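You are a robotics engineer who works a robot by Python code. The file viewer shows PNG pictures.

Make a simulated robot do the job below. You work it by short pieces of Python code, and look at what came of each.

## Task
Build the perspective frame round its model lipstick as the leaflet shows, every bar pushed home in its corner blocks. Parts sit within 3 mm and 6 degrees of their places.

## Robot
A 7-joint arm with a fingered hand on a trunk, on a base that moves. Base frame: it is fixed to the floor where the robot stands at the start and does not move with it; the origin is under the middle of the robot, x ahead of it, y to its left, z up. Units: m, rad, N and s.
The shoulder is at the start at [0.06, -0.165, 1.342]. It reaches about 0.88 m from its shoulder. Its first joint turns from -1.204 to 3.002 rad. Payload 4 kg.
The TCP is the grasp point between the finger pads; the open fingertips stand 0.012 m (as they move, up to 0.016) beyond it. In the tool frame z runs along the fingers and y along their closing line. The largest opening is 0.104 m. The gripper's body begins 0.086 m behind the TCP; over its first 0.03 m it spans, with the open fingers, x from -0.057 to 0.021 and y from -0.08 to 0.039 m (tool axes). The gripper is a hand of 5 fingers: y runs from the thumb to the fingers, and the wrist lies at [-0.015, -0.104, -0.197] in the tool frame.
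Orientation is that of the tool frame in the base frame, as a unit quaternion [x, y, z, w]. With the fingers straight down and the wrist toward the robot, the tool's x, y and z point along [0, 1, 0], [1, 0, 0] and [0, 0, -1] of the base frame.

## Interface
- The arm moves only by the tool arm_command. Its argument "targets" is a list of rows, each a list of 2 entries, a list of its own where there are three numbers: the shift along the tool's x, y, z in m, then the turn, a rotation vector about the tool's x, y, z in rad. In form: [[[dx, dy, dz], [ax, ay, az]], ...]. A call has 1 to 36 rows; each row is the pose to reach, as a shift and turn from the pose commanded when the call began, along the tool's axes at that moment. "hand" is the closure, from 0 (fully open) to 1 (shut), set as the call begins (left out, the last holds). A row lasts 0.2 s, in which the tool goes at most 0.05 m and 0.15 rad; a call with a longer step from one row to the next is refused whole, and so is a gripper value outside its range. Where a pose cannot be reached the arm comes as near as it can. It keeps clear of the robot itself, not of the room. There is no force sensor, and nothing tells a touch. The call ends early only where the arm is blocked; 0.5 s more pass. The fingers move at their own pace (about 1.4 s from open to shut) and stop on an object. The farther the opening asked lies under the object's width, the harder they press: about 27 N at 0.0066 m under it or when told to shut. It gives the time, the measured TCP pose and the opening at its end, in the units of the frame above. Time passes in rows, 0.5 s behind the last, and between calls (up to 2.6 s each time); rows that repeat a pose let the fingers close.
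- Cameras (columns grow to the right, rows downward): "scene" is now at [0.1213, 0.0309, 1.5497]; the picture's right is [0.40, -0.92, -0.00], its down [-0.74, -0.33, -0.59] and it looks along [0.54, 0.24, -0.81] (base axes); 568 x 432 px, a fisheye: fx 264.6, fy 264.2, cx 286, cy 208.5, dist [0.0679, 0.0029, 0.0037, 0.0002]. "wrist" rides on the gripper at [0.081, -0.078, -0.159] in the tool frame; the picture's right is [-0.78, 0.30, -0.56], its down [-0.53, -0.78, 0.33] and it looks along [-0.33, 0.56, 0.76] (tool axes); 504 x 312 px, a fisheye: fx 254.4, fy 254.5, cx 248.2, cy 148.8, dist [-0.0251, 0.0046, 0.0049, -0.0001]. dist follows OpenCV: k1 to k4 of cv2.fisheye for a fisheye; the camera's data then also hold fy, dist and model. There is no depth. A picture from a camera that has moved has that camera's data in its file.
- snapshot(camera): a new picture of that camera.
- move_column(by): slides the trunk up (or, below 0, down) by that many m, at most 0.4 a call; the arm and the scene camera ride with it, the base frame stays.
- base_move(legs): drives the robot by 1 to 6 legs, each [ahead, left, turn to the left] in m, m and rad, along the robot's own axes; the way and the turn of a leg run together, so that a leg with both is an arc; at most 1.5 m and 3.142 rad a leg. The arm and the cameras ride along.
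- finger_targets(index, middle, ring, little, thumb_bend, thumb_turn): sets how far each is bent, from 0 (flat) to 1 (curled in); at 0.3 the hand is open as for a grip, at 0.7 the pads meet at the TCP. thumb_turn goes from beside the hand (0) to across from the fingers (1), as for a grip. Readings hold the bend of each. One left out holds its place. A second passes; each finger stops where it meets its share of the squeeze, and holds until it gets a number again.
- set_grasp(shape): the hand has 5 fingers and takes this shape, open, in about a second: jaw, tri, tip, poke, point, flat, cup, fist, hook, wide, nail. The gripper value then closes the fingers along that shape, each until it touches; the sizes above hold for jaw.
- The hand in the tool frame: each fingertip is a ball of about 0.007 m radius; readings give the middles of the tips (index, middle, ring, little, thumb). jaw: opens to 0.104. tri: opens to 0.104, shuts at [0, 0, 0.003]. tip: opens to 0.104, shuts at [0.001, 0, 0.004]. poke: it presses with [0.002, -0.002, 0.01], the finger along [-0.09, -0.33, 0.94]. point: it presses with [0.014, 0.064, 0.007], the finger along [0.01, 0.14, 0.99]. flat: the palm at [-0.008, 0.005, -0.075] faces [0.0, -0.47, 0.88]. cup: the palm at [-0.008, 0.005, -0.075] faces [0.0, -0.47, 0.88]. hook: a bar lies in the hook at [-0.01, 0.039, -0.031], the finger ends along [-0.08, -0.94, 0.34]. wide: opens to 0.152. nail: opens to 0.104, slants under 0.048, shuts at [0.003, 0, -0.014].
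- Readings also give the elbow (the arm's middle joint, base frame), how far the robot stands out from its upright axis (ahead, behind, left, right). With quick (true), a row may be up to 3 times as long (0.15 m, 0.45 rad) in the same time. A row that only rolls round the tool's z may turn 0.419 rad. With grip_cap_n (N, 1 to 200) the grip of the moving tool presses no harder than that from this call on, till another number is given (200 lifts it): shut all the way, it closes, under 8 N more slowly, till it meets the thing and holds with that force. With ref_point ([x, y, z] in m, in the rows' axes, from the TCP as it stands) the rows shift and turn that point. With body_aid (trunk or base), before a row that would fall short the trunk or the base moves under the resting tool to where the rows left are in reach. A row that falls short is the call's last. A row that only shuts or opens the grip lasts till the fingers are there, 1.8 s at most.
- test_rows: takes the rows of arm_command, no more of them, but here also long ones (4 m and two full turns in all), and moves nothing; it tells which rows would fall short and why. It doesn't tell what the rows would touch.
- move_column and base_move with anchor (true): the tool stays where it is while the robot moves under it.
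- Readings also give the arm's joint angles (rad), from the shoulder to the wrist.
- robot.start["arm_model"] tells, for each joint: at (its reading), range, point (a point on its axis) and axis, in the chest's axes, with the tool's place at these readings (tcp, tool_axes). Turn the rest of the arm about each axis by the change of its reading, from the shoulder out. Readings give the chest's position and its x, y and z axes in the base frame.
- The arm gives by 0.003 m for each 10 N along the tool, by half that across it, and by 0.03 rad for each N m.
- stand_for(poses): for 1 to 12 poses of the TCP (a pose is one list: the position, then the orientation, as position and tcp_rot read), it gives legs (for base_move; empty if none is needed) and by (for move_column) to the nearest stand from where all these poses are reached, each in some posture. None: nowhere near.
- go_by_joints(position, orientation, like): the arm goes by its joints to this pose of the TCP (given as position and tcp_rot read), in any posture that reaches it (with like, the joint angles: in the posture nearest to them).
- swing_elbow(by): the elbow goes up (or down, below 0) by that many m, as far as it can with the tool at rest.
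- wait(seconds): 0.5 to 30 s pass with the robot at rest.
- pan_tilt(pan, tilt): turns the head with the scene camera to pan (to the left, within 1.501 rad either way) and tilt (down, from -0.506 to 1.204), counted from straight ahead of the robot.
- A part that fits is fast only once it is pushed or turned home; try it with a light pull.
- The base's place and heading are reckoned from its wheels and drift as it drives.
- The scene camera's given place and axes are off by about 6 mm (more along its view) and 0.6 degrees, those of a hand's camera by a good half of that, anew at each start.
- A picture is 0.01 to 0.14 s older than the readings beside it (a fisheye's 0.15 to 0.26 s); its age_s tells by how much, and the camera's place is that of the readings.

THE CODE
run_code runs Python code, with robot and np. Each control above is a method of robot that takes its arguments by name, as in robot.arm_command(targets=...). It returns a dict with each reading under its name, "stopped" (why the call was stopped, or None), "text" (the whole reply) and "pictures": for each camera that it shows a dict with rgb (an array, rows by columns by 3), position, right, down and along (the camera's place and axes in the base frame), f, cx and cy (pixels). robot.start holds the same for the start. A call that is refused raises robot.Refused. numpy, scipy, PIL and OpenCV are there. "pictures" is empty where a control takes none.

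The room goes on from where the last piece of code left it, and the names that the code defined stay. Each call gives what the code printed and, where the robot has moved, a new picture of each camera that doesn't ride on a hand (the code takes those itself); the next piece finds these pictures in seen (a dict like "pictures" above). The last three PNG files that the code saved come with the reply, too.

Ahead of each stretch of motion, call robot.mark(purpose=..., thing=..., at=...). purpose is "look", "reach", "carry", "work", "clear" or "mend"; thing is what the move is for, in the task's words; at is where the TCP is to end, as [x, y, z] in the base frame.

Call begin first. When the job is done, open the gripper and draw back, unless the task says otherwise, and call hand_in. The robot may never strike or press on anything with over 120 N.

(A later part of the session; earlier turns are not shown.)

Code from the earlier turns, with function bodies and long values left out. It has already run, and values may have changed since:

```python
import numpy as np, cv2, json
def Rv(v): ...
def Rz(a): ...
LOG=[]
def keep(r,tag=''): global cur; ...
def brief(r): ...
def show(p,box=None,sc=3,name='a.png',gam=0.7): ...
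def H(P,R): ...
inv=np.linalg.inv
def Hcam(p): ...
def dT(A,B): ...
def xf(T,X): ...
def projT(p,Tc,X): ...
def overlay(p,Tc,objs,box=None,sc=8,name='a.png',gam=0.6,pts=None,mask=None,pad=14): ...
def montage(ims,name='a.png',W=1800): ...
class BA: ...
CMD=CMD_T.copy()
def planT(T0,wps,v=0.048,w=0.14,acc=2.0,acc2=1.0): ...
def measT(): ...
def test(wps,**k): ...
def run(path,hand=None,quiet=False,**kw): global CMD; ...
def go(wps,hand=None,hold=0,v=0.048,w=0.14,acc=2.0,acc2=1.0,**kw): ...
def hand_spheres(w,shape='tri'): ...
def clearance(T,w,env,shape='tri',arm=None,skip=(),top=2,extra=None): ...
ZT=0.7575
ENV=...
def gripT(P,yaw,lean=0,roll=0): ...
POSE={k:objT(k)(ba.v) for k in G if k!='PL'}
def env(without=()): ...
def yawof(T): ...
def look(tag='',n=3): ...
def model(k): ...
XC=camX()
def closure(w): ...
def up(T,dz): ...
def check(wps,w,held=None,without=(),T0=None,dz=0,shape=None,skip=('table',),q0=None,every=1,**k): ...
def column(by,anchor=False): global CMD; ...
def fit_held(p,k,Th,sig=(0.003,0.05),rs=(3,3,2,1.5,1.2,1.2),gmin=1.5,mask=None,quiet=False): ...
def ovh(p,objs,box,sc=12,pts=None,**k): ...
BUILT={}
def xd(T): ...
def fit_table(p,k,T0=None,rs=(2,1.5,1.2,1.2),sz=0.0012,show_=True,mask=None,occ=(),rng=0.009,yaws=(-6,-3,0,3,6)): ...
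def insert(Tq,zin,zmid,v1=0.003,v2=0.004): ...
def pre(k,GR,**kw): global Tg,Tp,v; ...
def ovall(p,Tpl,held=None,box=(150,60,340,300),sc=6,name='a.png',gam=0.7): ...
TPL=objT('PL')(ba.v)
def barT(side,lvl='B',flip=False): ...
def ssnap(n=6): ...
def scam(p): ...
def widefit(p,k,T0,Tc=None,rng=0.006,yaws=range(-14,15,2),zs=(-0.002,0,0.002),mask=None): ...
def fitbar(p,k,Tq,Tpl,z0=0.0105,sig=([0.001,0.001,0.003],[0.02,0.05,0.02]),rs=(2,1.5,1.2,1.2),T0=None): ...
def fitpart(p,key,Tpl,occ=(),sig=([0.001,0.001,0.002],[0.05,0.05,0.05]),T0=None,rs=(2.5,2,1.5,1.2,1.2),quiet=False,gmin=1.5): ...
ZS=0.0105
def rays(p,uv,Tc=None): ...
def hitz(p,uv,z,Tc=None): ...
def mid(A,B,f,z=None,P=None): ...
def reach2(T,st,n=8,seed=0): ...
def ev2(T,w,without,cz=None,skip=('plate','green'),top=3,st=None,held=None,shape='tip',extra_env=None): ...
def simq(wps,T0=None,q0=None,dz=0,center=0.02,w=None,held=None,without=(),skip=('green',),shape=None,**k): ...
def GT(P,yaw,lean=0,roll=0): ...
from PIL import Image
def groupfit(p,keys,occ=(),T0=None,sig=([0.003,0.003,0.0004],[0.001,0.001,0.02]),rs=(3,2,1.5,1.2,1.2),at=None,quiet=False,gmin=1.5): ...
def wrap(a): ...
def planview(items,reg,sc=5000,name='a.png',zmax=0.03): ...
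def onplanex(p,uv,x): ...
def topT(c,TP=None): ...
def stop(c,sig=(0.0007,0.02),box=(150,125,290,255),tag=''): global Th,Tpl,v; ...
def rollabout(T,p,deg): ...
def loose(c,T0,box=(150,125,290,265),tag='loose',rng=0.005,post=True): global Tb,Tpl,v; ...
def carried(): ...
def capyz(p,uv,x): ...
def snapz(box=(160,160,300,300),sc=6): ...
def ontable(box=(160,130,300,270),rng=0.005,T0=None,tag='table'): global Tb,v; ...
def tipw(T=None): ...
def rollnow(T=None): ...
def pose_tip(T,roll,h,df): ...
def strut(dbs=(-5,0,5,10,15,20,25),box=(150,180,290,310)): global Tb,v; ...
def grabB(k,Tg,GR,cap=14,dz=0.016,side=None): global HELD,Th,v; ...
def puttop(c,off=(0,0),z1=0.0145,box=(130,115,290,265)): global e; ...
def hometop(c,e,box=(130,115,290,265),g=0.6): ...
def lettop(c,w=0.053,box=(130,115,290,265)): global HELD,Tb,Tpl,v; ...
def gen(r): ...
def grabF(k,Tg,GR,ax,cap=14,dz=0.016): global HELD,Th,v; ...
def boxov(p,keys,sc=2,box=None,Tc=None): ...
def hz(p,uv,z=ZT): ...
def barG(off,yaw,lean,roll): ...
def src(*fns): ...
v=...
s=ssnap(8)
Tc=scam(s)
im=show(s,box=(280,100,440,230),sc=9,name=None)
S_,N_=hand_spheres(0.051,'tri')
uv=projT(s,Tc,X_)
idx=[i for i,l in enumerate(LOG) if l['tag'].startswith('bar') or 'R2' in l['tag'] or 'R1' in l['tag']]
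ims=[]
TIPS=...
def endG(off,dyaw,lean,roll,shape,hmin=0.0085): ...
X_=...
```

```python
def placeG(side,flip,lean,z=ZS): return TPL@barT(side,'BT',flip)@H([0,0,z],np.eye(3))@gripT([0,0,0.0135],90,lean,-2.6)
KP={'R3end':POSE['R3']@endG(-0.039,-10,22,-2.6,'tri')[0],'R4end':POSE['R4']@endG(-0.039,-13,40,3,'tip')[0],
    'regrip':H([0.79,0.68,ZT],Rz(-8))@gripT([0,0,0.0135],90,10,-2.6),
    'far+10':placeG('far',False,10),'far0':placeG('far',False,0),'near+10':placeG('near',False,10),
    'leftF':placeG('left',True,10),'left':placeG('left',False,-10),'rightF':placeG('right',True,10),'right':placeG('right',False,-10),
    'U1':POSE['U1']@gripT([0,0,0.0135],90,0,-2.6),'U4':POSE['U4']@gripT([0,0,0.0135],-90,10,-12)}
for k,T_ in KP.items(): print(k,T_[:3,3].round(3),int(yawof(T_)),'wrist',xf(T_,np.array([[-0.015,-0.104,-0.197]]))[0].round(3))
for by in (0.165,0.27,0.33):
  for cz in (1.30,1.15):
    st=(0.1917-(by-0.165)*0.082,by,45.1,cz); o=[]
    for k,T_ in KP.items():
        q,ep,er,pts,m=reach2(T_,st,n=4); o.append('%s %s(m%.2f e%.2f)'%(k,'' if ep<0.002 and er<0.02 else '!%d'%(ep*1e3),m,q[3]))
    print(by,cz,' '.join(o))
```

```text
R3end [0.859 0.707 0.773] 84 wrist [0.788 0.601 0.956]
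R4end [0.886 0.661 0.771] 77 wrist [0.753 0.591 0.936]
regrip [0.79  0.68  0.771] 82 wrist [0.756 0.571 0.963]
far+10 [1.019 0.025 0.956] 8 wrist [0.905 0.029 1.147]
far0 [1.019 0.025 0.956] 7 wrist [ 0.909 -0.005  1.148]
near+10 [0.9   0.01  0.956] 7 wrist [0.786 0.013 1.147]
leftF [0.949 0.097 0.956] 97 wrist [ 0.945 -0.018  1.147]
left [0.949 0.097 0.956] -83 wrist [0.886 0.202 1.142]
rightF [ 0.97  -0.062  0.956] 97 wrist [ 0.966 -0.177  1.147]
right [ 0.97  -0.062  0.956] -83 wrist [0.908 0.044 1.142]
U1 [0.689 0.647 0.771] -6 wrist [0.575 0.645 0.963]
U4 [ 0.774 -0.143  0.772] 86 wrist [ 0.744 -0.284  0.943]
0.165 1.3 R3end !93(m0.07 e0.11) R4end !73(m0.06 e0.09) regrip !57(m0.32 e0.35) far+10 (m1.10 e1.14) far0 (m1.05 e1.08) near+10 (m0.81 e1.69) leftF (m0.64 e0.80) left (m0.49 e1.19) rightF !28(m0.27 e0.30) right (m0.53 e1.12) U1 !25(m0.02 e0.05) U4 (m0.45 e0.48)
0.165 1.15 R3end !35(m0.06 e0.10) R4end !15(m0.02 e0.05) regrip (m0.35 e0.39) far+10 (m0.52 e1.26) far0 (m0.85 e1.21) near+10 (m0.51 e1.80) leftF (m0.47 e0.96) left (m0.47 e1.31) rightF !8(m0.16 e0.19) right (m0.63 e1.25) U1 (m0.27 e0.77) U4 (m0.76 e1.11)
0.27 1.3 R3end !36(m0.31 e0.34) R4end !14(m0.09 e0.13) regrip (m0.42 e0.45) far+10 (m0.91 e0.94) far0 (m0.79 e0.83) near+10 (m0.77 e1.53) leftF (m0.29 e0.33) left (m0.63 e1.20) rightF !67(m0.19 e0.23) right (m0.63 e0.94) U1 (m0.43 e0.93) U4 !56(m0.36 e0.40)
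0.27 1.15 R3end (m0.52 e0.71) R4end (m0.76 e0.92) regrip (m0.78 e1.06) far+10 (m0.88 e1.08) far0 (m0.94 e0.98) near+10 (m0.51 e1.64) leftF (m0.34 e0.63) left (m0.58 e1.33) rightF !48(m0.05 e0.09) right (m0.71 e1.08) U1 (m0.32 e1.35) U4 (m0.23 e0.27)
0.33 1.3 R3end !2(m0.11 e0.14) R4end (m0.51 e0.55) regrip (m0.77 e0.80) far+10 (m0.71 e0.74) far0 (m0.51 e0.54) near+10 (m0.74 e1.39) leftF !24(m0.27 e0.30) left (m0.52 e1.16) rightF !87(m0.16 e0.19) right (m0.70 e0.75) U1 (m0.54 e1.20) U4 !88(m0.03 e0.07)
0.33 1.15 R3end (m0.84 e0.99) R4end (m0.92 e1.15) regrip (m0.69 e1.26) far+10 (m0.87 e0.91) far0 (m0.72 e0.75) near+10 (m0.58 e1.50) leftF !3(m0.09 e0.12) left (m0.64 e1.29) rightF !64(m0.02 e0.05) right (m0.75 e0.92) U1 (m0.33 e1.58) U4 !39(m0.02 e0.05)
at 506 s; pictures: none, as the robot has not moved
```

```python
W1=up(CMD,0.04); Wend=GT([0.745,0.49,1.005],84,22,-2.6)
W2=mid(W1,Wend,0.25,P=[0.81,0.16,1.01])
wp=[(W1,0.02),W2,Wend]
check(wp,0.058,without=('BTNL','YNL'),skip=('table',),shape='tri'); test(wp)
Q,E,M,C=simq(wp,center=0); print(Q.round(2)[::3])
```

```text
0:26 BTFLa/finger | 1:32 BTFLa/tip | 2:43 BTFLa/tip | 3:57 CO/finger | 4:59 CO/finger | 5:77 CO/tip | 6:91 CO/tip | 7:98 CO/tip | 8:105 CO/tip | 9:112 CO/tip | 10:120 CO/tip | 11:128 CO/tip | 12:135 CO/curled | 13:138 CO/curled | 14:139 CO/curled | joint margin 0.42 [ 0.75  0.72 -0.76  1.76  0.66 -1.13 -0.07]
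15 rows: ok
[[-0.36  1.16  0.29  1.68  0.72 -1.    0.8 ]
 [-0.46  1.18  0.43  1.82  0.75 -1.08  0.77]
 [-0.4   1.3   0.22  2.1   0.67 -1.04  0.78]
 [ 0.36  1.06 -0.45  2.03  0.61 -1.14  0.4 ]
 [ 0.68  0.77 -0.69  1.82  0.64 -1.15 -0.  ]]
at 506 s; pictures: scene
```

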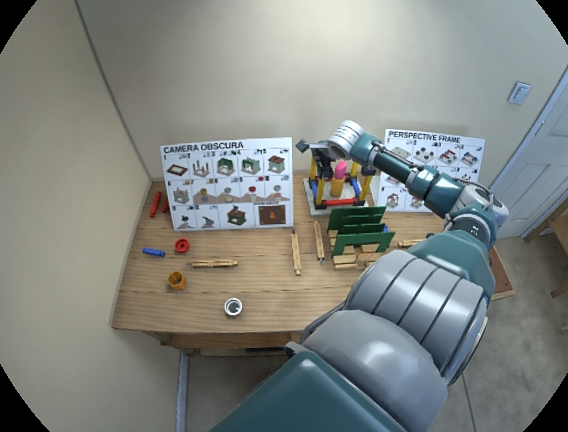

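```python
W1=up(CMD,0.055); W2=mid(W1,Wend,0.25,P=[0.81,0.17,1.02]); wp=[(W1,0.02),W2,Wend]
path=planT(CMD,wp)
for T_ in path[:7]: print((T_[:3,3]-CMD[:3,3]).round(3)*1000,clearance(T_,0.058,env(),'tri',skip=('table',),top=2))
```

```text
[-0.  0.  2.] [(5, 'BTNLa', 'tip'), (5, 'BTNLb', 'tip')]
[-0.  0. 12.] [(6, 'BTNLa', 'tip'), (6, 'BTNLb', 'tip')]
[-0.  0. 29.] [(17, 'BTNLa', 'tip'), (17, 'BTNLb', 'tip')]
[-6.  5. 46.] [(34, 'BTNLa', 'tip'), (34, 'BTNLb', 'tip')]
[-26.  24.  57.] [(45, 'BTNLb', 'tip'), (46, 'BTNLa', 'tip')]
[-58.  53.  63.] [(66, 'CO', 'finger'), (67, 'BTNLa', 'tip')]
[-84.  88.  66.] [(84, 'CO', 'tip'), (95, 'BTNLa', 'curled')]
at 506 s; pictures: none, as the robot has not moved
```

```python
robot.mark(purpose='reach',thing='red bar',at=[0.859,0.707,0.773])
if test(wp): go(wp,hand=closure(0.058),hold=0)
sA=ssnap(6); show(sA,name='a.png',sc=2)
print(cur['stands out'],cur['elbow'])
```

```text
16 rows: ok
t 509.6 P [0.7425, 0.4912, 1.0037] yaw 84.9 z [ 0.373  0.002 -0.928] w 0.0586 q [0.719, 0.691, -0.712, 1.765, 0.649, -1.169, -0.106] elb [0.625, 0.0781, 1.107] chest z 1.3001  
   meas-cmd mm [-2.5  1.2 -1.3] deg [-0.25  0.22 -0.04]
[0.676, 0.24, 0.24, 0.456] [0.625, 0.0781, 1.107]
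at 510 s; pictures: scene, a.png
```

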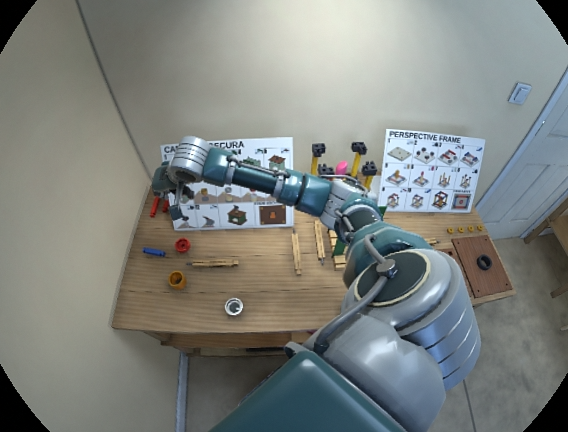

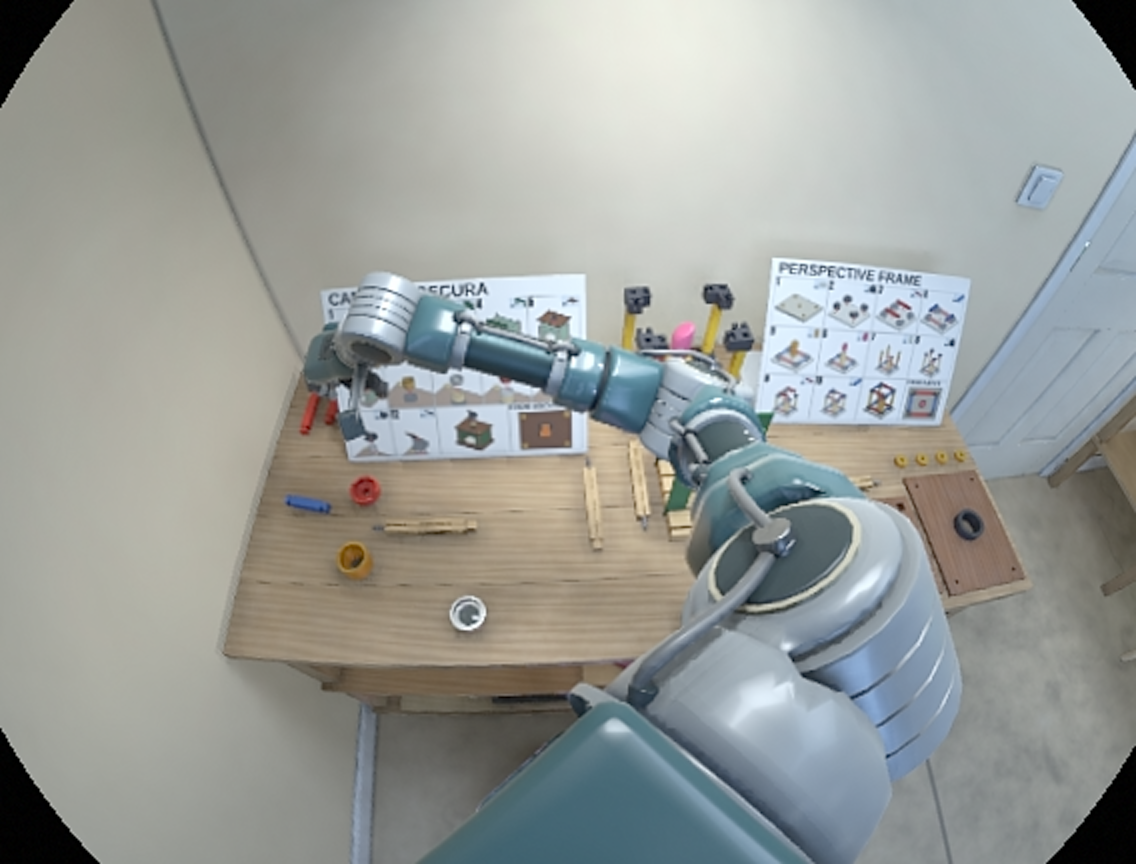

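```python
vPre=look('before drive',n=5)
def drive(dx,dy,dh=0):
    global CMD
    x,y,h=cur['robot x, y, heading']; Tb0=H([x,y,0],Rz(np.degrees(h))); d=Tb0[:3,:3].T@[dx,dy,0]
    r=keep(robot.base_move(legs=[[float(d[0]),float(d[1]),float(dh)]])); x,y,h=r['robot x, y, heading']; Tb1=H([x,y,0],Rz(np.degrees(h)))
    CMD=Tb1@inv(Tb0)@CMD; brief(r); print(r['stopped'],r['robot x, y, heading'],'meas-cmd',dT(measT(),CMD).round(1)); return r
r=drive(-0.0105,0.125)
if not r['stopped']:
    Tn=up(CMD,-0.13); print(clearance(Tn,0.058,env(),'tri',top=3))
    column(-0.13)
vPost=look('after drive',n=5); sB=ssnap(6)
montage([show(vPre,sc=1.8,name=None),show(vPost,sc=1.8,name=None)],name='a.png'); show(sB,sc=2,name='b.png')
```

```text
t 511.5 P [0.7294, 0.6152, 1.005] yaw 85.0 z [ 0.372  0.006 -0.928] w 0.0586 q [0.717, 0.693, -0.71, 1.766, 0.649, -1.168, -0.105] elb [0.6133, 0.2031, 1.1042] chest z 1.3001  
None [0.1729, 0.2881, 0.784] meas-cmd [-6.5  4.5  0.  -0.   0.3  0.2]
[(78, 'left', 'finger'), (82, 'CO', 'curled'), (85, 'redcup', 'tip')]
t 513.6 P [0.7298, 0.6154, 0.876] yaw 85.0 z [ 0.372  0.006 -0.928] w 0.0586 q [0.721, 0.695, -0.71, 1.766, 0.651, -1.169, -0.105] elb [0.6129, 0.2028, 0.9781] chest z 1.1698  
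   meas-cmd mm [-6.1  4.7  1. ] deg [-0.02  0.32  0.24] chest dz -0.1303 [0.676, 0.24, 0.24, 0.456]
at 514 s; pictures: scene, a.png, b.png
```

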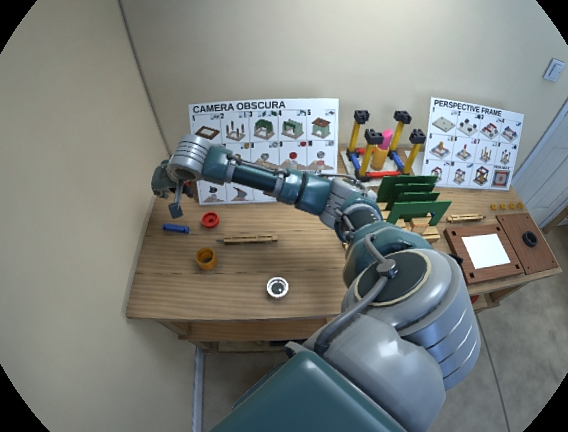

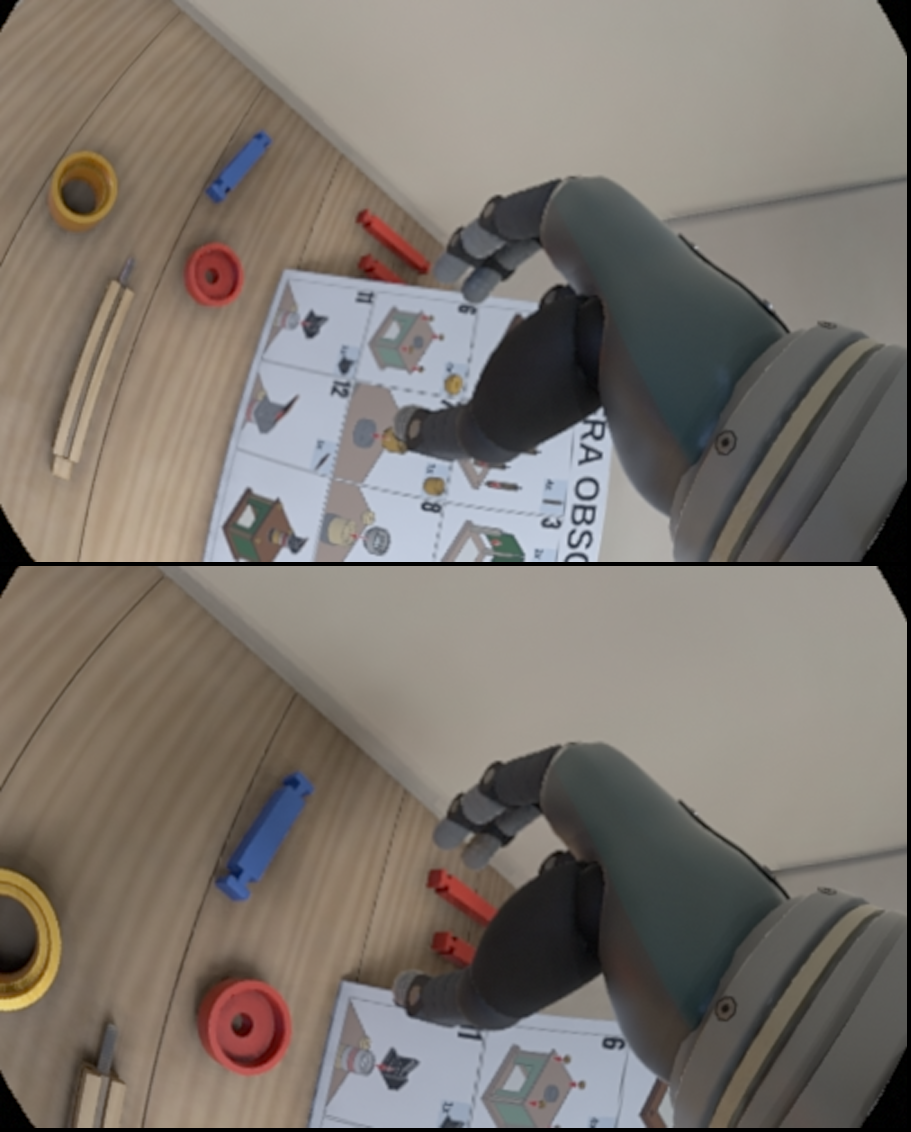

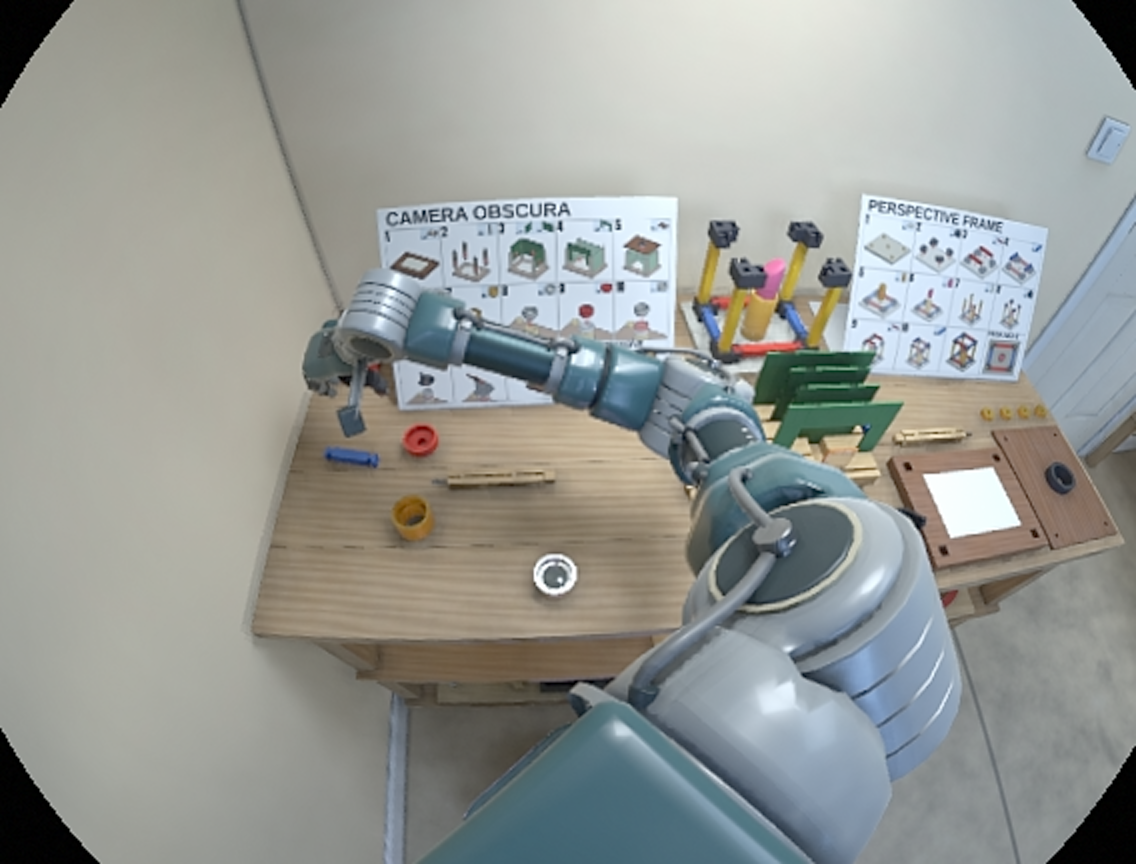

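```python
CMD=measT()
res={}
for nm,p in (('pre',vPre),('post',vPost)):
    for k in ('U1','R3','R4'):
        try:
            Tt=fit_table(p,k,show_=False,rng=0.012,sz=0.0005); res[nm,k]=p['T']@Tt; print(nm,k,res[nm,k][:3,3].round(4),round(float(np.degrees(np.arctan2(res[nm,k][1,0],res[nm,k][0,0]))),1))
        except Exception as e: print(nm,k,e)
def scenefit(p,keys,T0):
    Tc=scam(p); b=BA(); b.add('o',np.zeros(6),[0.01,0.01,0.001,0.001,0.001,0.02]); f=lambda v:H(T0[:3,3]+v['o'][:3],Rv(v['o'][3:])@T0[:3,:3])
    for key in keys:
        E,B=model(key[0]); b.edge(p,['o'],lambda v:Tc,(lambda v,key=key:f(v)@BUILT[key]),(lambda v,E=E,B=B:(E,B)),gmin=3)
    b.solve((3,2,1.5,1.2,1.2)); print((b.v['o'][:3]*1e3).round(1),np.degrees(b.v['o'][3:]).round(2),b.stats()); return f(b.v)
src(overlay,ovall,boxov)
```

```text
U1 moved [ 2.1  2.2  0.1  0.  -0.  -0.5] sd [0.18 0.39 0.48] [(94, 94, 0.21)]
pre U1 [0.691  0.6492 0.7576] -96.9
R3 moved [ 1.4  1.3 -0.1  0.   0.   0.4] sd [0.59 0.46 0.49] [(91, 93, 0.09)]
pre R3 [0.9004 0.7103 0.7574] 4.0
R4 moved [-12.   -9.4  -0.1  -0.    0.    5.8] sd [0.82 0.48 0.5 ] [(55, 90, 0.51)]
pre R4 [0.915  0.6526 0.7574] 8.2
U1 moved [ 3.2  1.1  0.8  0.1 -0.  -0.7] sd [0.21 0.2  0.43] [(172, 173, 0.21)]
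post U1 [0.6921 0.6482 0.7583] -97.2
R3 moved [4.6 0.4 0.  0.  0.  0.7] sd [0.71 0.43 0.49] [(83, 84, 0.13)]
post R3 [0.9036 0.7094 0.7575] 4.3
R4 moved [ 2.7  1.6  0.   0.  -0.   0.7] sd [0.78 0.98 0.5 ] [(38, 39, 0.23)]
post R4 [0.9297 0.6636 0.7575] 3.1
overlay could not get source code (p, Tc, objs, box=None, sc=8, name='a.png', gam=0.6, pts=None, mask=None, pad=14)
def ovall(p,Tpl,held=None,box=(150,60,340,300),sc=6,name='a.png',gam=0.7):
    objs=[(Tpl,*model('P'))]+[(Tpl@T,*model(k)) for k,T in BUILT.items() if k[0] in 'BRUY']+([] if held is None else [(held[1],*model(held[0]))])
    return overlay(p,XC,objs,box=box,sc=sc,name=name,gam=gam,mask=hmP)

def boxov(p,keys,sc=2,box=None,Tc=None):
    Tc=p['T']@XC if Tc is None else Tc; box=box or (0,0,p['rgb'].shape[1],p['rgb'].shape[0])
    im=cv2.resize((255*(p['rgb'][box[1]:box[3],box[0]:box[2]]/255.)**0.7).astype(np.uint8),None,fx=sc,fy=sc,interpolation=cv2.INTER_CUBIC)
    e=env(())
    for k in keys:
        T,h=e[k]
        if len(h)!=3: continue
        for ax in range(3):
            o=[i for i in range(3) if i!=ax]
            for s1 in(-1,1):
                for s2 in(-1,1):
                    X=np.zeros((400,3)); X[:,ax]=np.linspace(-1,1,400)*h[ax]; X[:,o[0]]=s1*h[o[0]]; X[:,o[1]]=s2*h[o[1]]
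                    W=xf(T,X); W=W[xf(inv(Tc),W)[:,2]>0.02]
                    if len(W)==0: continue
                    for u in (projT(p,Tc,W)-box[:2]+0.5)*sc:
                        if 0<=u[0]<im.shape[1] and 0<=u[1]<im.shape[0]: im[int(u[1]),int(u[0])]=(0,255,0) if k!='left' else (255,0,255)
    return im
at 514 s; pictures: none, as the robot has not moved
```

```python
POSE['R3']=H([0.9025,0.7098,0.7576],Rz(4.2)); POSE['R4']=H([0.929,0.6636,0.7576],Rz(3.0)); POSE['U1']=H([0.6918,0.6484,0.7578],Rz(-97.1))
Image.fromarray(boxov(vPost,['left','table','CO','R3a','R4a','U1a'],sc=3.4)).save('a.png')
Image.fromarray(boxov(vPre,['left','table','CO','R3a','R4a','U1a'],sc=3.4)).save('b.png')
```

```text
at 514 s; pictures: a.png, b.png
```

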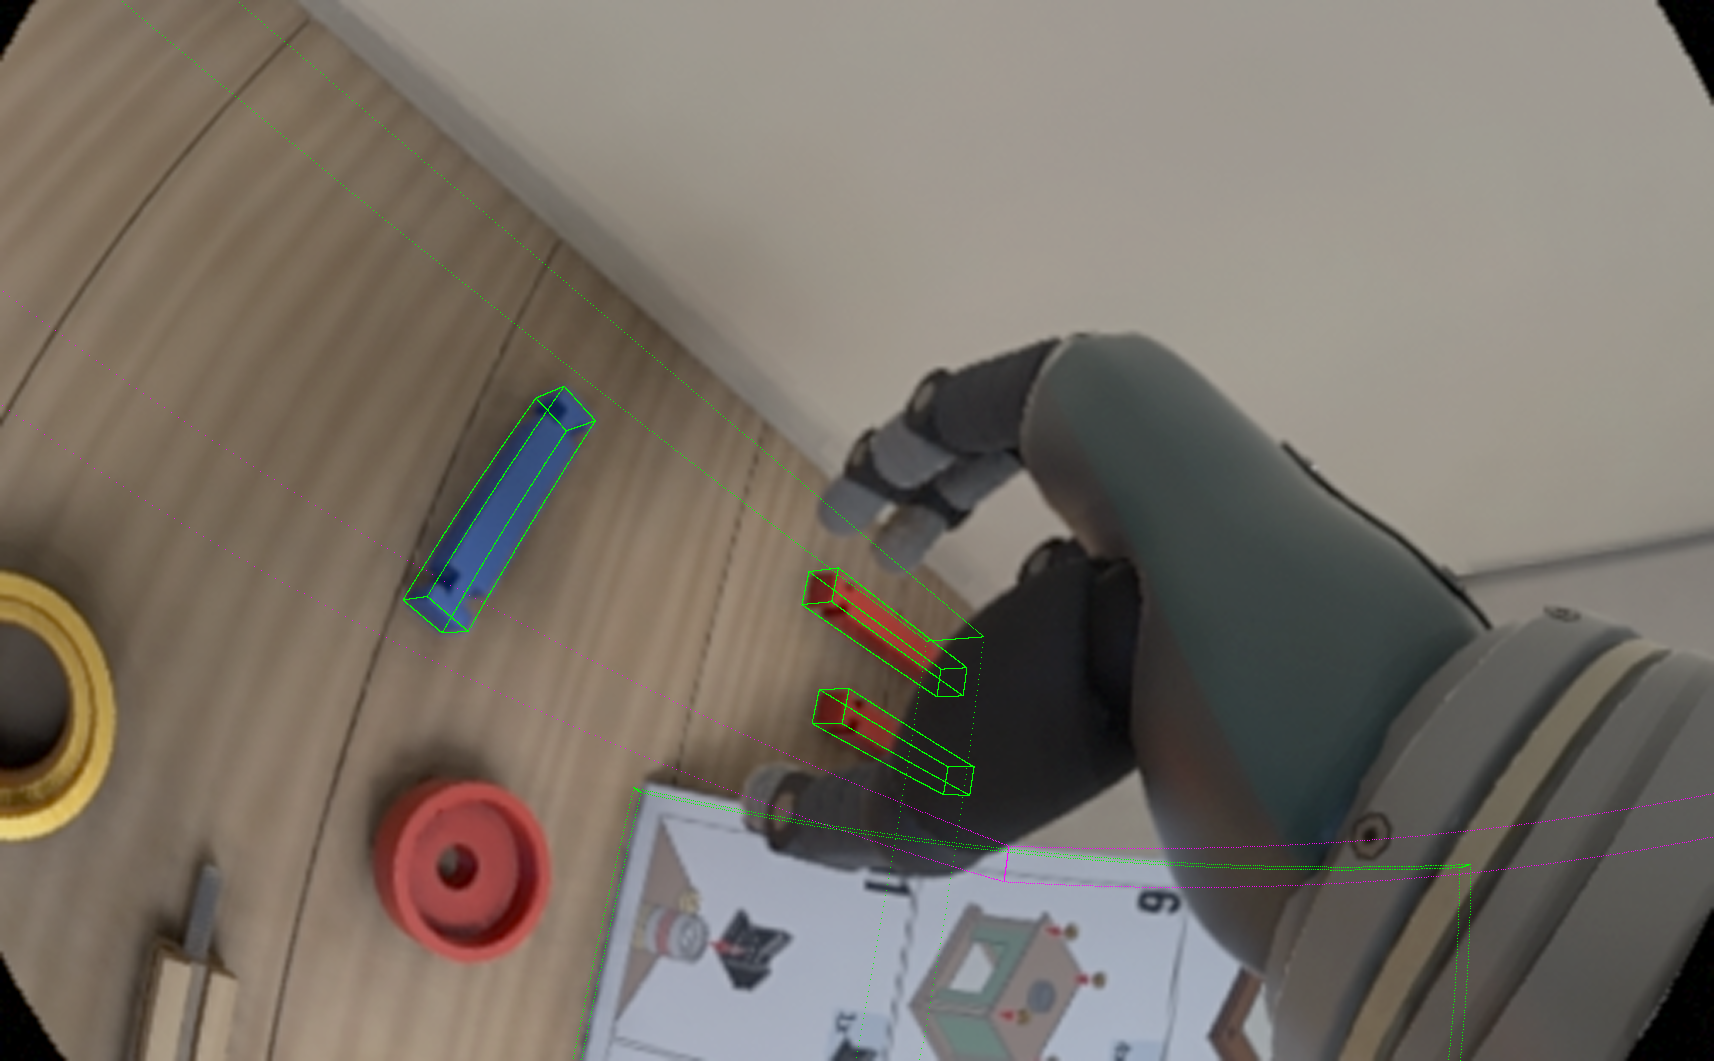

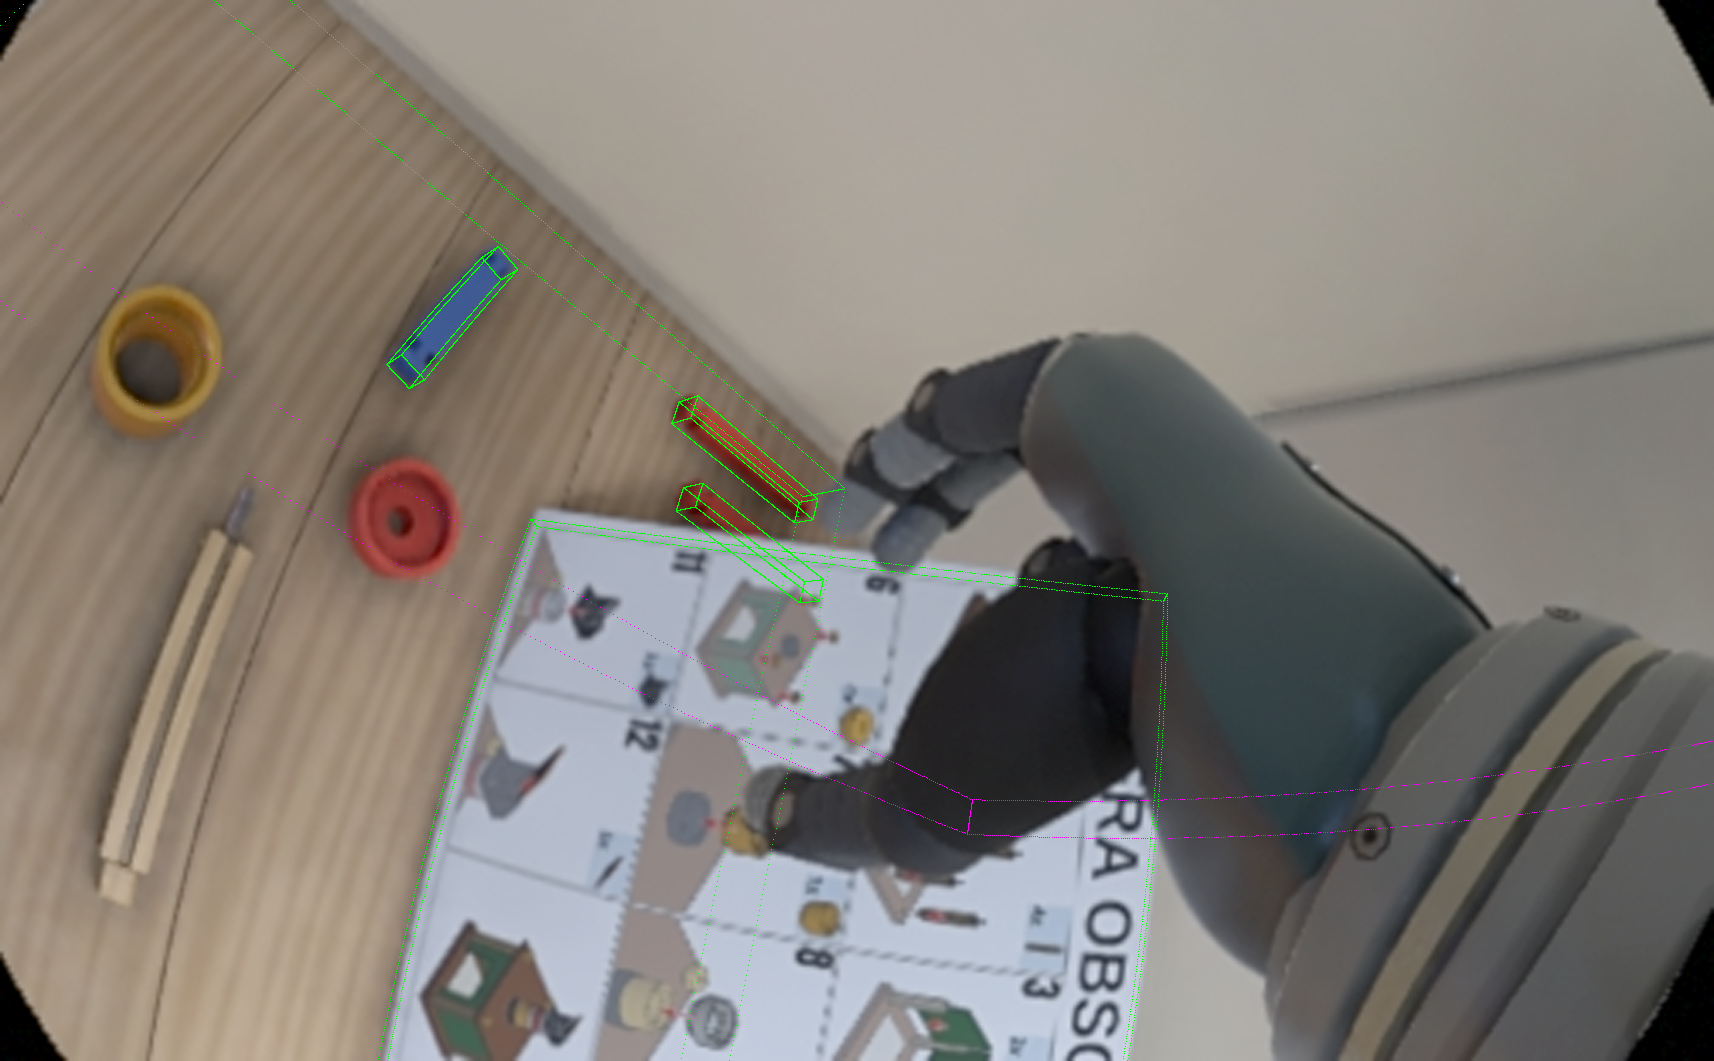

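```python
def px(L,sc=3.4): return np.array(L,float)/sc-0.5
print(hitz(vPost,px([(312,15),(562,240),(768,425),(930,568)]),ZT,vPost['T']@XC).round(4))
print(hitz(vPre,px([(345,25),(497,175),(642,305),(800,440)]),ZT,vPre['T']@XC).round(4))
# wall corner: planes through the camera and the vertical line
def az(p,uv,Tc):
    o,d=rays(p,uv,Tc); d=d[:,:2]/np.linalg.norm(d[:,:2],axis=1)[:,None]; return o[:2],d
Ls=[az(vPost,px([(1470,580),(1700,536)]),vPost['T']@XC),az(vPre,px([(1270,413),(1700,338)]),vPre['T']@XC),az(sB,px([(262,92),(320,268)],2),scam(sB)),az(sA,px([(190,120),(262,300)],2),scam(sA))]
A_=[];b_=[]
for o,d in Ls:
    print(o.round(3),np.degrees(np.arctan2(d[:,1],d[:,0])).round(2))
    for di in d: n=np.array([-di[1],di[0]]); A_.append(n); b_.append(n@o)
c=np.linalg.lstsq(np.array(A_),np.array(b_),rcond=None)[0]; print('corner',c,(np.array(A_)@c-b_).round(4))
# leaflet's left edge: intersect with its plane
Tb=ENV['CO'][0]
for p,uv in((vPost,[(647,783),(745,798),(1020,848),(1160,857)]),(vPre,[(540,510),(700,528),(1010,570)])):
    o,d=rays(p,px(uv),p['T']@XC); n=Tb[:3,2]; t=((Tb[:3,3]-o)@n)/(d@n); X_=o+d*t[:,None]; print(X_.round(4),xf(inv(Tb),X_).round(4))
```

```text
[[0.5427 0.7402 0.7578]
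 [0.667  0.7484 0.7578]
 [0.7902 0.7572 0.7578]
 [0.933  0.769  0.7578]]
[[0.5455 0.7362 0.7578]
 [0.6679 0.7379 0.7578]
 [0.7875 0.7468 0.7578]
 [0.946  0.7638 0.7578]]
[0.59  0.541] [28.14 28.44]
[0.602 0.417] [40.47 40.49]
[0.287 0.322] [31.86 32.02]
[0.3   0.199] [39.06 39.7 ]
corner [0.9956 0.7616] [ 0.0031  0.0007  0.0064  0.0063 -0.0009 -0.0032 -0.0011 -0.0111]
[[0.7893 0.5964 0.7567]
 [0.8062 0.5994 0.7881]
 [0.8514 0.5996 0.8707]
 [0.8742 0.6023 0.9128]] [[ 0.1497 -0.2115 -0.    ]
 [ 0.1138 -0.2131 -0.    ]
 [ 0.0198 -0.2095  0.    ]
 [-0.0281 -0.2103 -0.    ]]
[[0.788  0.6006 0.755 ]
 [0.8297 0.6051 0.8318]
 [0.8992 0.6077 0.9592]] [[ 0.1516 -0.2158 -0.    ]
 [ 0.0641 -0.2168 -0.    ]
 [-0.081  -0.2136 -0.    ]]
at 514 s; pictures: none, as the robot has not moved
```

```python
for k in ['CO']+['COp%d'%i for i in range(5)]:
    Tb,h=ENV[k]; Tb=Tb.copy(); Tb[:3,3]+=[0.001,0.004,0]; ENV[k]=(Tb,h)
for lean,dyaw,roll,off in[(22,-8,-2.6,-0.038),(24,-8,-2.6,-0.038),(24,-8,-4,-0.038),(24,-12,-4,-0.037)]:
    G,X_=endG(off,dyaw,lean,roll,'tri'); print(lean,dyaw,roll,X_[:,2],X_[:,0],ev2(POSE['R3']@G,0.026,('R3',),shape='tri',skip=('table',),top=4))
GE,_=endG(-0.038,-9,24,-3.5,'tri'); Tg=POSE['R3']@GE
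Tp_=H(Tg[:3,3]+[-0.008,-0.004,0.026],Tg[:3,:3]); wp=[H(Tp_[:3,3]+[-0.03,-0.012,0.03],Tg[:3,:3]),(Tp_,0.03)]
check(wp,0.03,shape='tri'); test(wp)
```

```text
22 -8 -2.6 [ 8.5 15.2 11.9] [-44.  -28.8 -39.6] ('yaw 87 err 0/0 marg 0.65', [1.0, 0.3, -0.6, 0.7, 0.8, -0.7, -0.8], [(0, 'left', 'finger'), (7, 'R4a', 'tip'), (16, 'CO', 'wrist'), (30, 'COp2', 'wrist')])
24 -8 -2.6 [ 8.5 15.7 12.2] [-43.9 -29.  -39.6] ('yaw 87 err 0/0 marg 0.56', [0.9, 0.2, -0.2, 0.7, 0.5, -0.8, -1.0], [(0, 'left', 'finger'), (7, 'R4a', 'tip'), (20, 'CO', 'wrist'), (34, 'COp1', 'wrist')])
24 -8 -4 [ 8.5 15.7 11.6] [-44.  -29.1 -39.4] ('yaw 87 err 0/0 marg 0.70', [0.9, 0.3, -0.7, 0.7, 0.8, -0.7, -0.8], [(1, 'left', 'finger'), (6, 'R4a', 'tip'), (17, 'CO', 'wrist'), (31, 'COp1', 'wrist')])
24 -12 -4 [ 8.5 15.7 11.6] [-41.9 -27.2 -39.4] ('yaw 83 err 0/0 marg 0.71', [0.9, 0.3, -0.7, 0.8, 0.7, -0.7, -0.6], [(0, 'left', 'finger'), (7, 'R4a', 'tip'), (22, 'CO', 'wrist'), (35, 'COp1', 'wrist')])
0:76 left/finger | 1:66 left/finger | 2:47 left/finger | 3:27 left/finger | 4:13 left/finger | 5:5 left/finger | 6:2 left/finger | 7:2 left/finger | joint margin 0.77 [ 0.96  0.4  -0.8   0.89  0.82 -0.75 -0.58]
8 rows: ok
at 514 s; pictures: scene
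```

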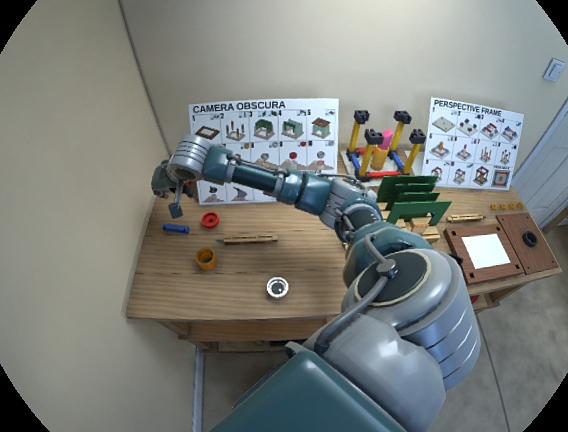

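```python
Tp_=H(Tg[:3,3]+[-0.008,-0.008,0.026],Tg[:3,:3]); wp=[H(Tp_[:3,3]+[-0.03,-0.014,0.03],Tg[:3,:3]),(Tp_,0.03)]
go(wp,hand=closure(0.026),hold=1)
Tg=pre('R3',GE,sz=0.0006)
s=ssnap(8); show(s,box=(130,140,230,240),sc=9,name='c.png')
```

```text
t 515.8 P [0.8546, 0.6999, 0.7976] yaw 86.7 z [ 0.408  0.027 -0.913] w 0.0253 q [0.939, 0.401, -0.766, 0.913, 0.799, -0.77, -0.59] elb [0.605, 0.3173, 0.9934] chest z 1.1696  
   meas-cmd mm [-0.3  1.  -1.3] deg [-0.03  0.1   0.07]
R3 moved [-0.9 -1.9  0.1 -0.   0.  -0.4] sd [0.57 0.38 0.53] [(108, 113, 0.14)]
to go [  7.4   5.8 -23.6   0.1  -0.   -0.4]
at 516 s; pictures: scene, a.png, b.png, c.png
```

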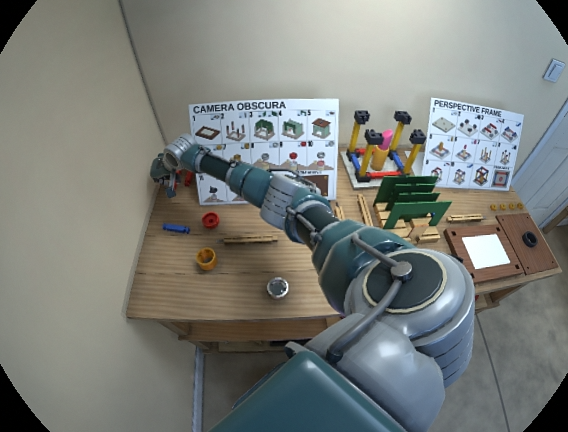

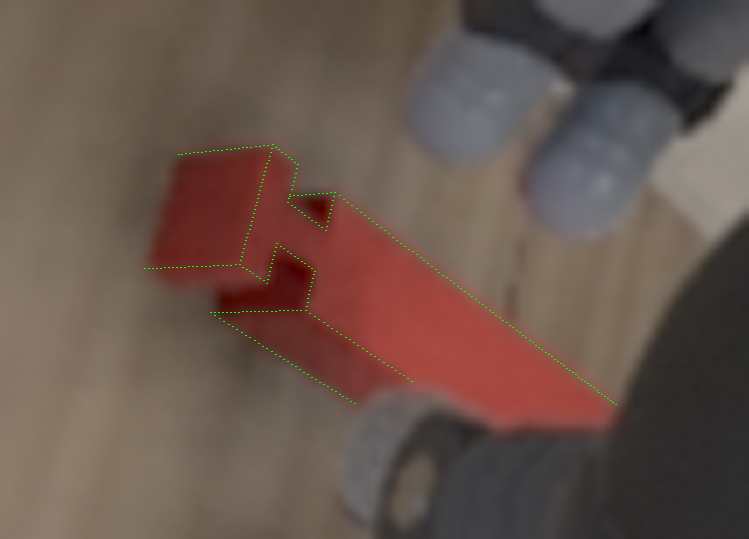

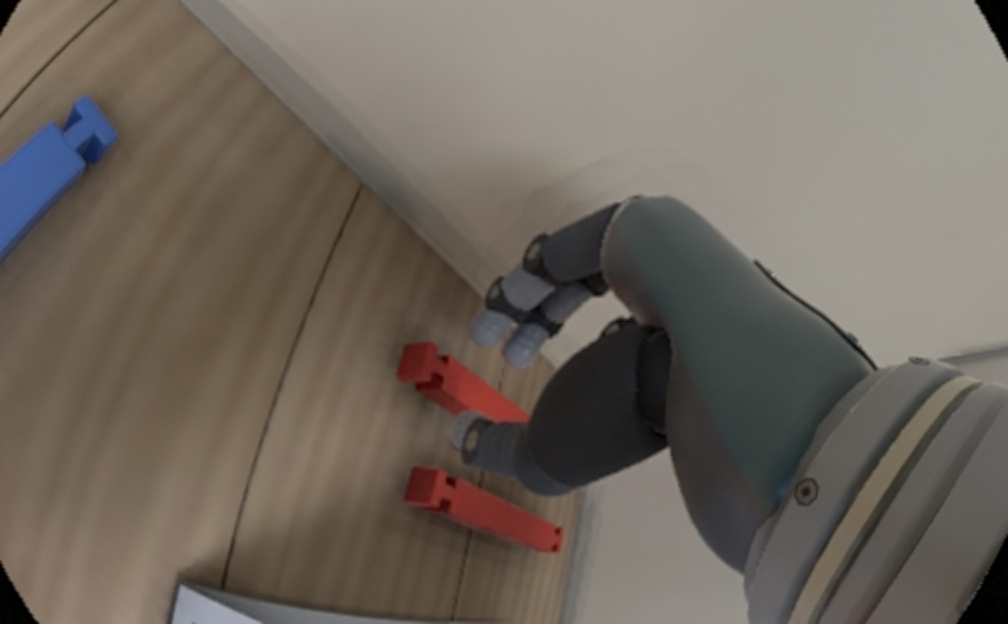

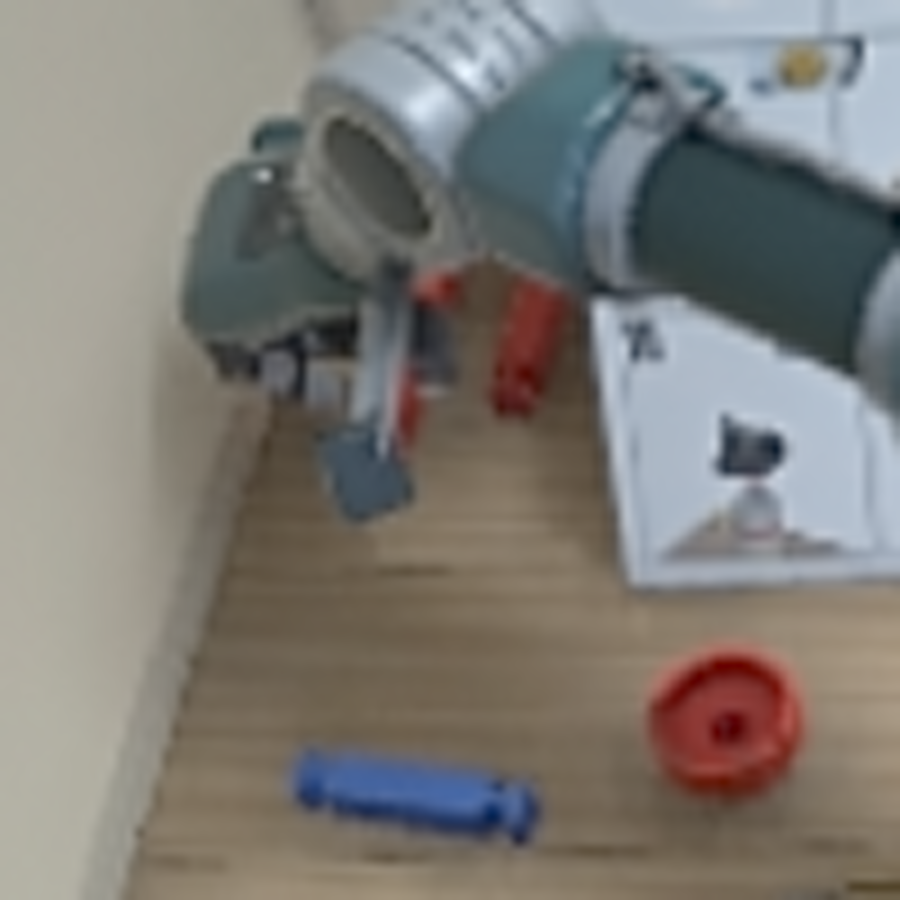

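```python
Tt=fit_table(v,'R4',show_=False,rng=0.005,sz=0.0006); POSE['R4']=v['T']@Tt; print(POSE['R4'][:3,3].round(4),np.degrees(np.arctan2(POSE['R4'][1,0],POSE['R4'][0,0])))
vR3=v
Tg[1,3]-=0.001
wp=[(up(Tg,0.015),0.012),(Tg,0.012)]
if test(wp):
    go(wp,acc=1,acc2=1)
    run([CMD]*3,hand=closure(0.011),grip_cap_n=14); print(cur['fingertips'])
    v=look('end grip R3',n=5); T0_=widefit(v,'R',inv(GE),yaws=range(-12,3,2),zs=(-0.001,0,0.001),rng=0.004); Th=fit_table(v,'R3',T0=v['T']@T0_,rng=0.002,yaws=(-1,0,1),sz=0.0008); print('grip vs plan',xd(Th@GE)); show(v,name='b.png',sc=2)
```

```text
R4 moved [-1.9 -2.5  0.7 -0.  -0.  -1.3] sd [0.62 0.15 0.42] [(190, 197, 0.28)]
[0.9271 0.6611 0.7583] 1.7000131816783233
6 rows: ok
t 516.9 P [0.8622, 0.7044, 0.7743] yaw 86.1 z [ 0.41   0.025 -0.912] w 0.0254 q [0.953, 0.351, -0.763, 0.78, 0.829, -0.698, -0.661] elb [0.5987, 0.3325, 0.9905] chest z 1.1697  
   meas-cmd mm [-0.1  0.7 -1. ] deg [-0.03  0.03 -0.1 ]
t 518.5 P [0.8623, 0.7053, 0.7745] yaw 86.0 z [ 0.41   0.024 -0.912] w 0.0156 q [0.953, 0.349, -0.763, 0.778, 0.829, -0.695, -0.661] elb [0.5987, 0.3325, 0.9905] chest z 1.1696  
   meas-cmd mm [ 0.   1.6 -0.8] deg [-0.    0.04 -0.21]
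[[0.0095, 0.013, 0.0027], [-0.0092, 0.0142, 0.0032], [-0.0261, -0.0076, -0.0629], [-0.0366, -0.0081, -0.0684], [0.0011, -0.0115, 0.0015]]
[[ 2.3331  0.      0.001  -0.0015  0.0025]
 [ 2.3145  0.      0.      0.      0.0035]
 [ 2.2954 -2.      0.001  -0.0015  0.0005]
 [ 2.2933  0.     -0.001   0.001   0.004 ]]
R3 moved [ 0.1 -3.7 -0.1 -0.  -0.  -4.6] sd [0.9  0.95 0.74] [(66, 87, 0.3)]
grip vs plan [ 1.31  1.81 -1.43  1.85 -0.26  4.16]
at 519 s; pictures: scene, a.png, b.png
```

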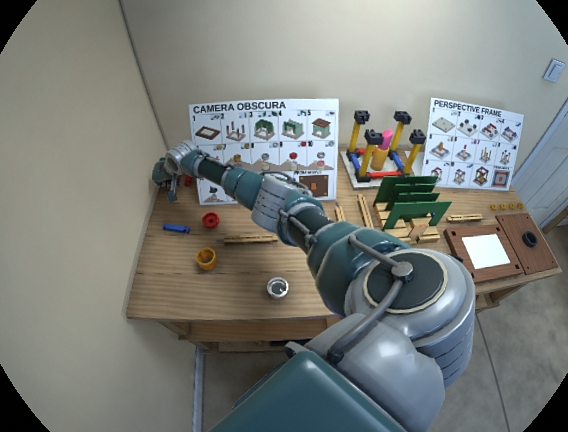

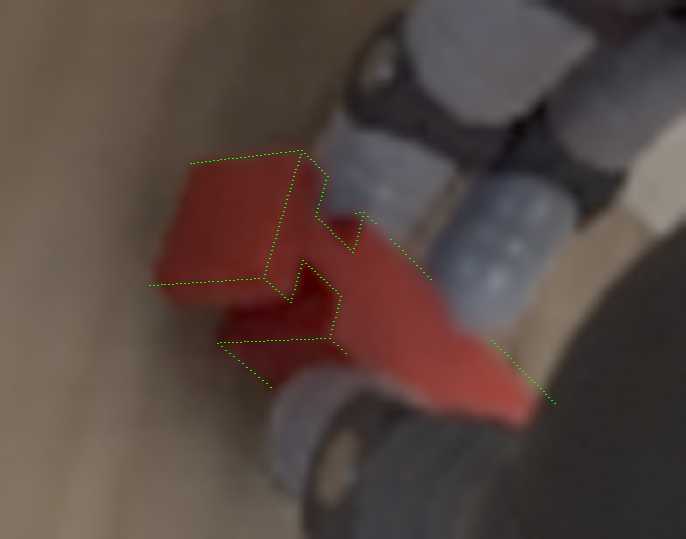

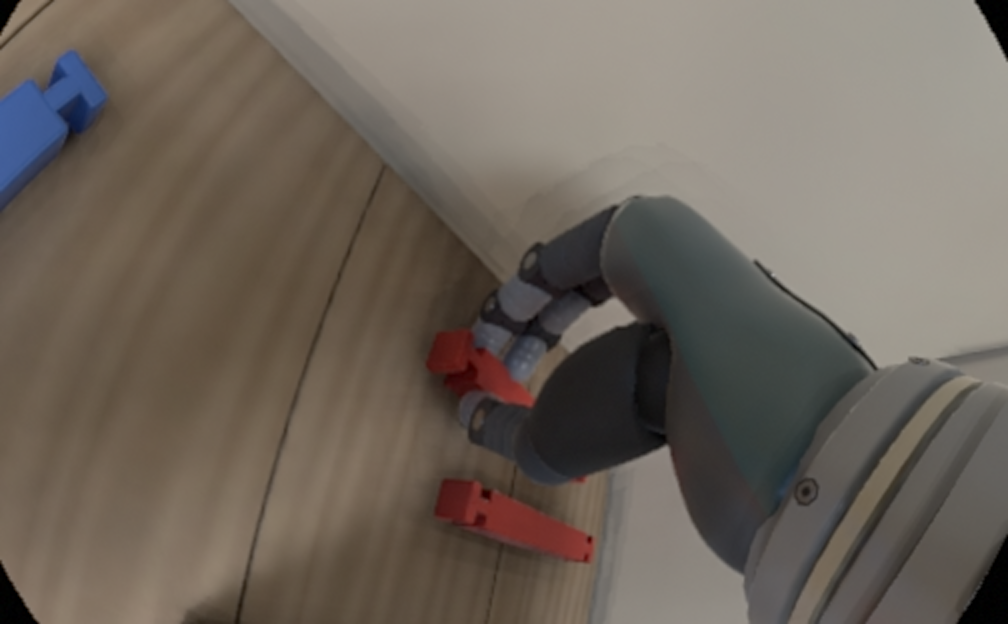

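```python
robot.mark(purpose='work',thing='red bar',at=[0.787,0.695,0.775])
T0_=CMD.copy(); R_=T0_[:3,:3]
wp=[H(T0_[:3,3]+[-0.015,0,0.002],R_),H(T0_[:3,3]+[-0.06,-0.008,0.002],R_),H(T0_[:3,3]+[-0.075,-0.011,0.0],R_)]
if test(wp,v=0.025):
    go(wp,v=0.025,acc=1,acc2=1,hold=1)
    v=look('dragged R3',n=5); T0_=widefit(v,'R',Th,yaws=range(-8,3,2),zs=(-0.001,0,0.001),rng=0.003); Th=fit_held(v,'R',T0_,sig=(0.002,0.06)); Tb=v['T']@Th; print(xd(Tb)); ovh(v,'R',Th) if False else None
    overlay(v,XC,[(Th,*model('R'))],box=(200,140,320,260),sc=8,name='a.png'); show(v,name='b.png',sc=2)
```

```text
7 rows: ok
t 520.4 P [0.7878, 0.6926, 0.7747] yaw 86.1 z [ 0.41   0.025 -0.912] w 0.0149 q [0.778, 0.442, -0.771, 1.204, 0.588, -0.827, -0.33] elb [0.5897, 0.2825, 0.9591] chest z 1.1697  
   meas-cmd mm [ 0.5 -0.1 -0.6] deg [-0.03  0.03 -0.1 ]
[[ 2.6773  0.      0.001  -0.0015 -0.0015]
 [ 2.6467  0.      0.     -0.0005 -0.001 ]
 [ 2.6174  2.      0.001  -0.0015  0.    ]
 [ 2.6161  2.      0.     -0.0005  0.0005]]
R in hand moved mm [ 1.6 -1.3 -0.6] deg [-1.09 -0.37 -2.13] sd [1.18 0.98 1.1 ] [0.95 0.9  0.79] [(81, 90, 0.2)]
[825.6  690.83 760.12  -1.05  -0.4   -3.01]
at 520 s; pictures: scene, a.png, b.png
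```

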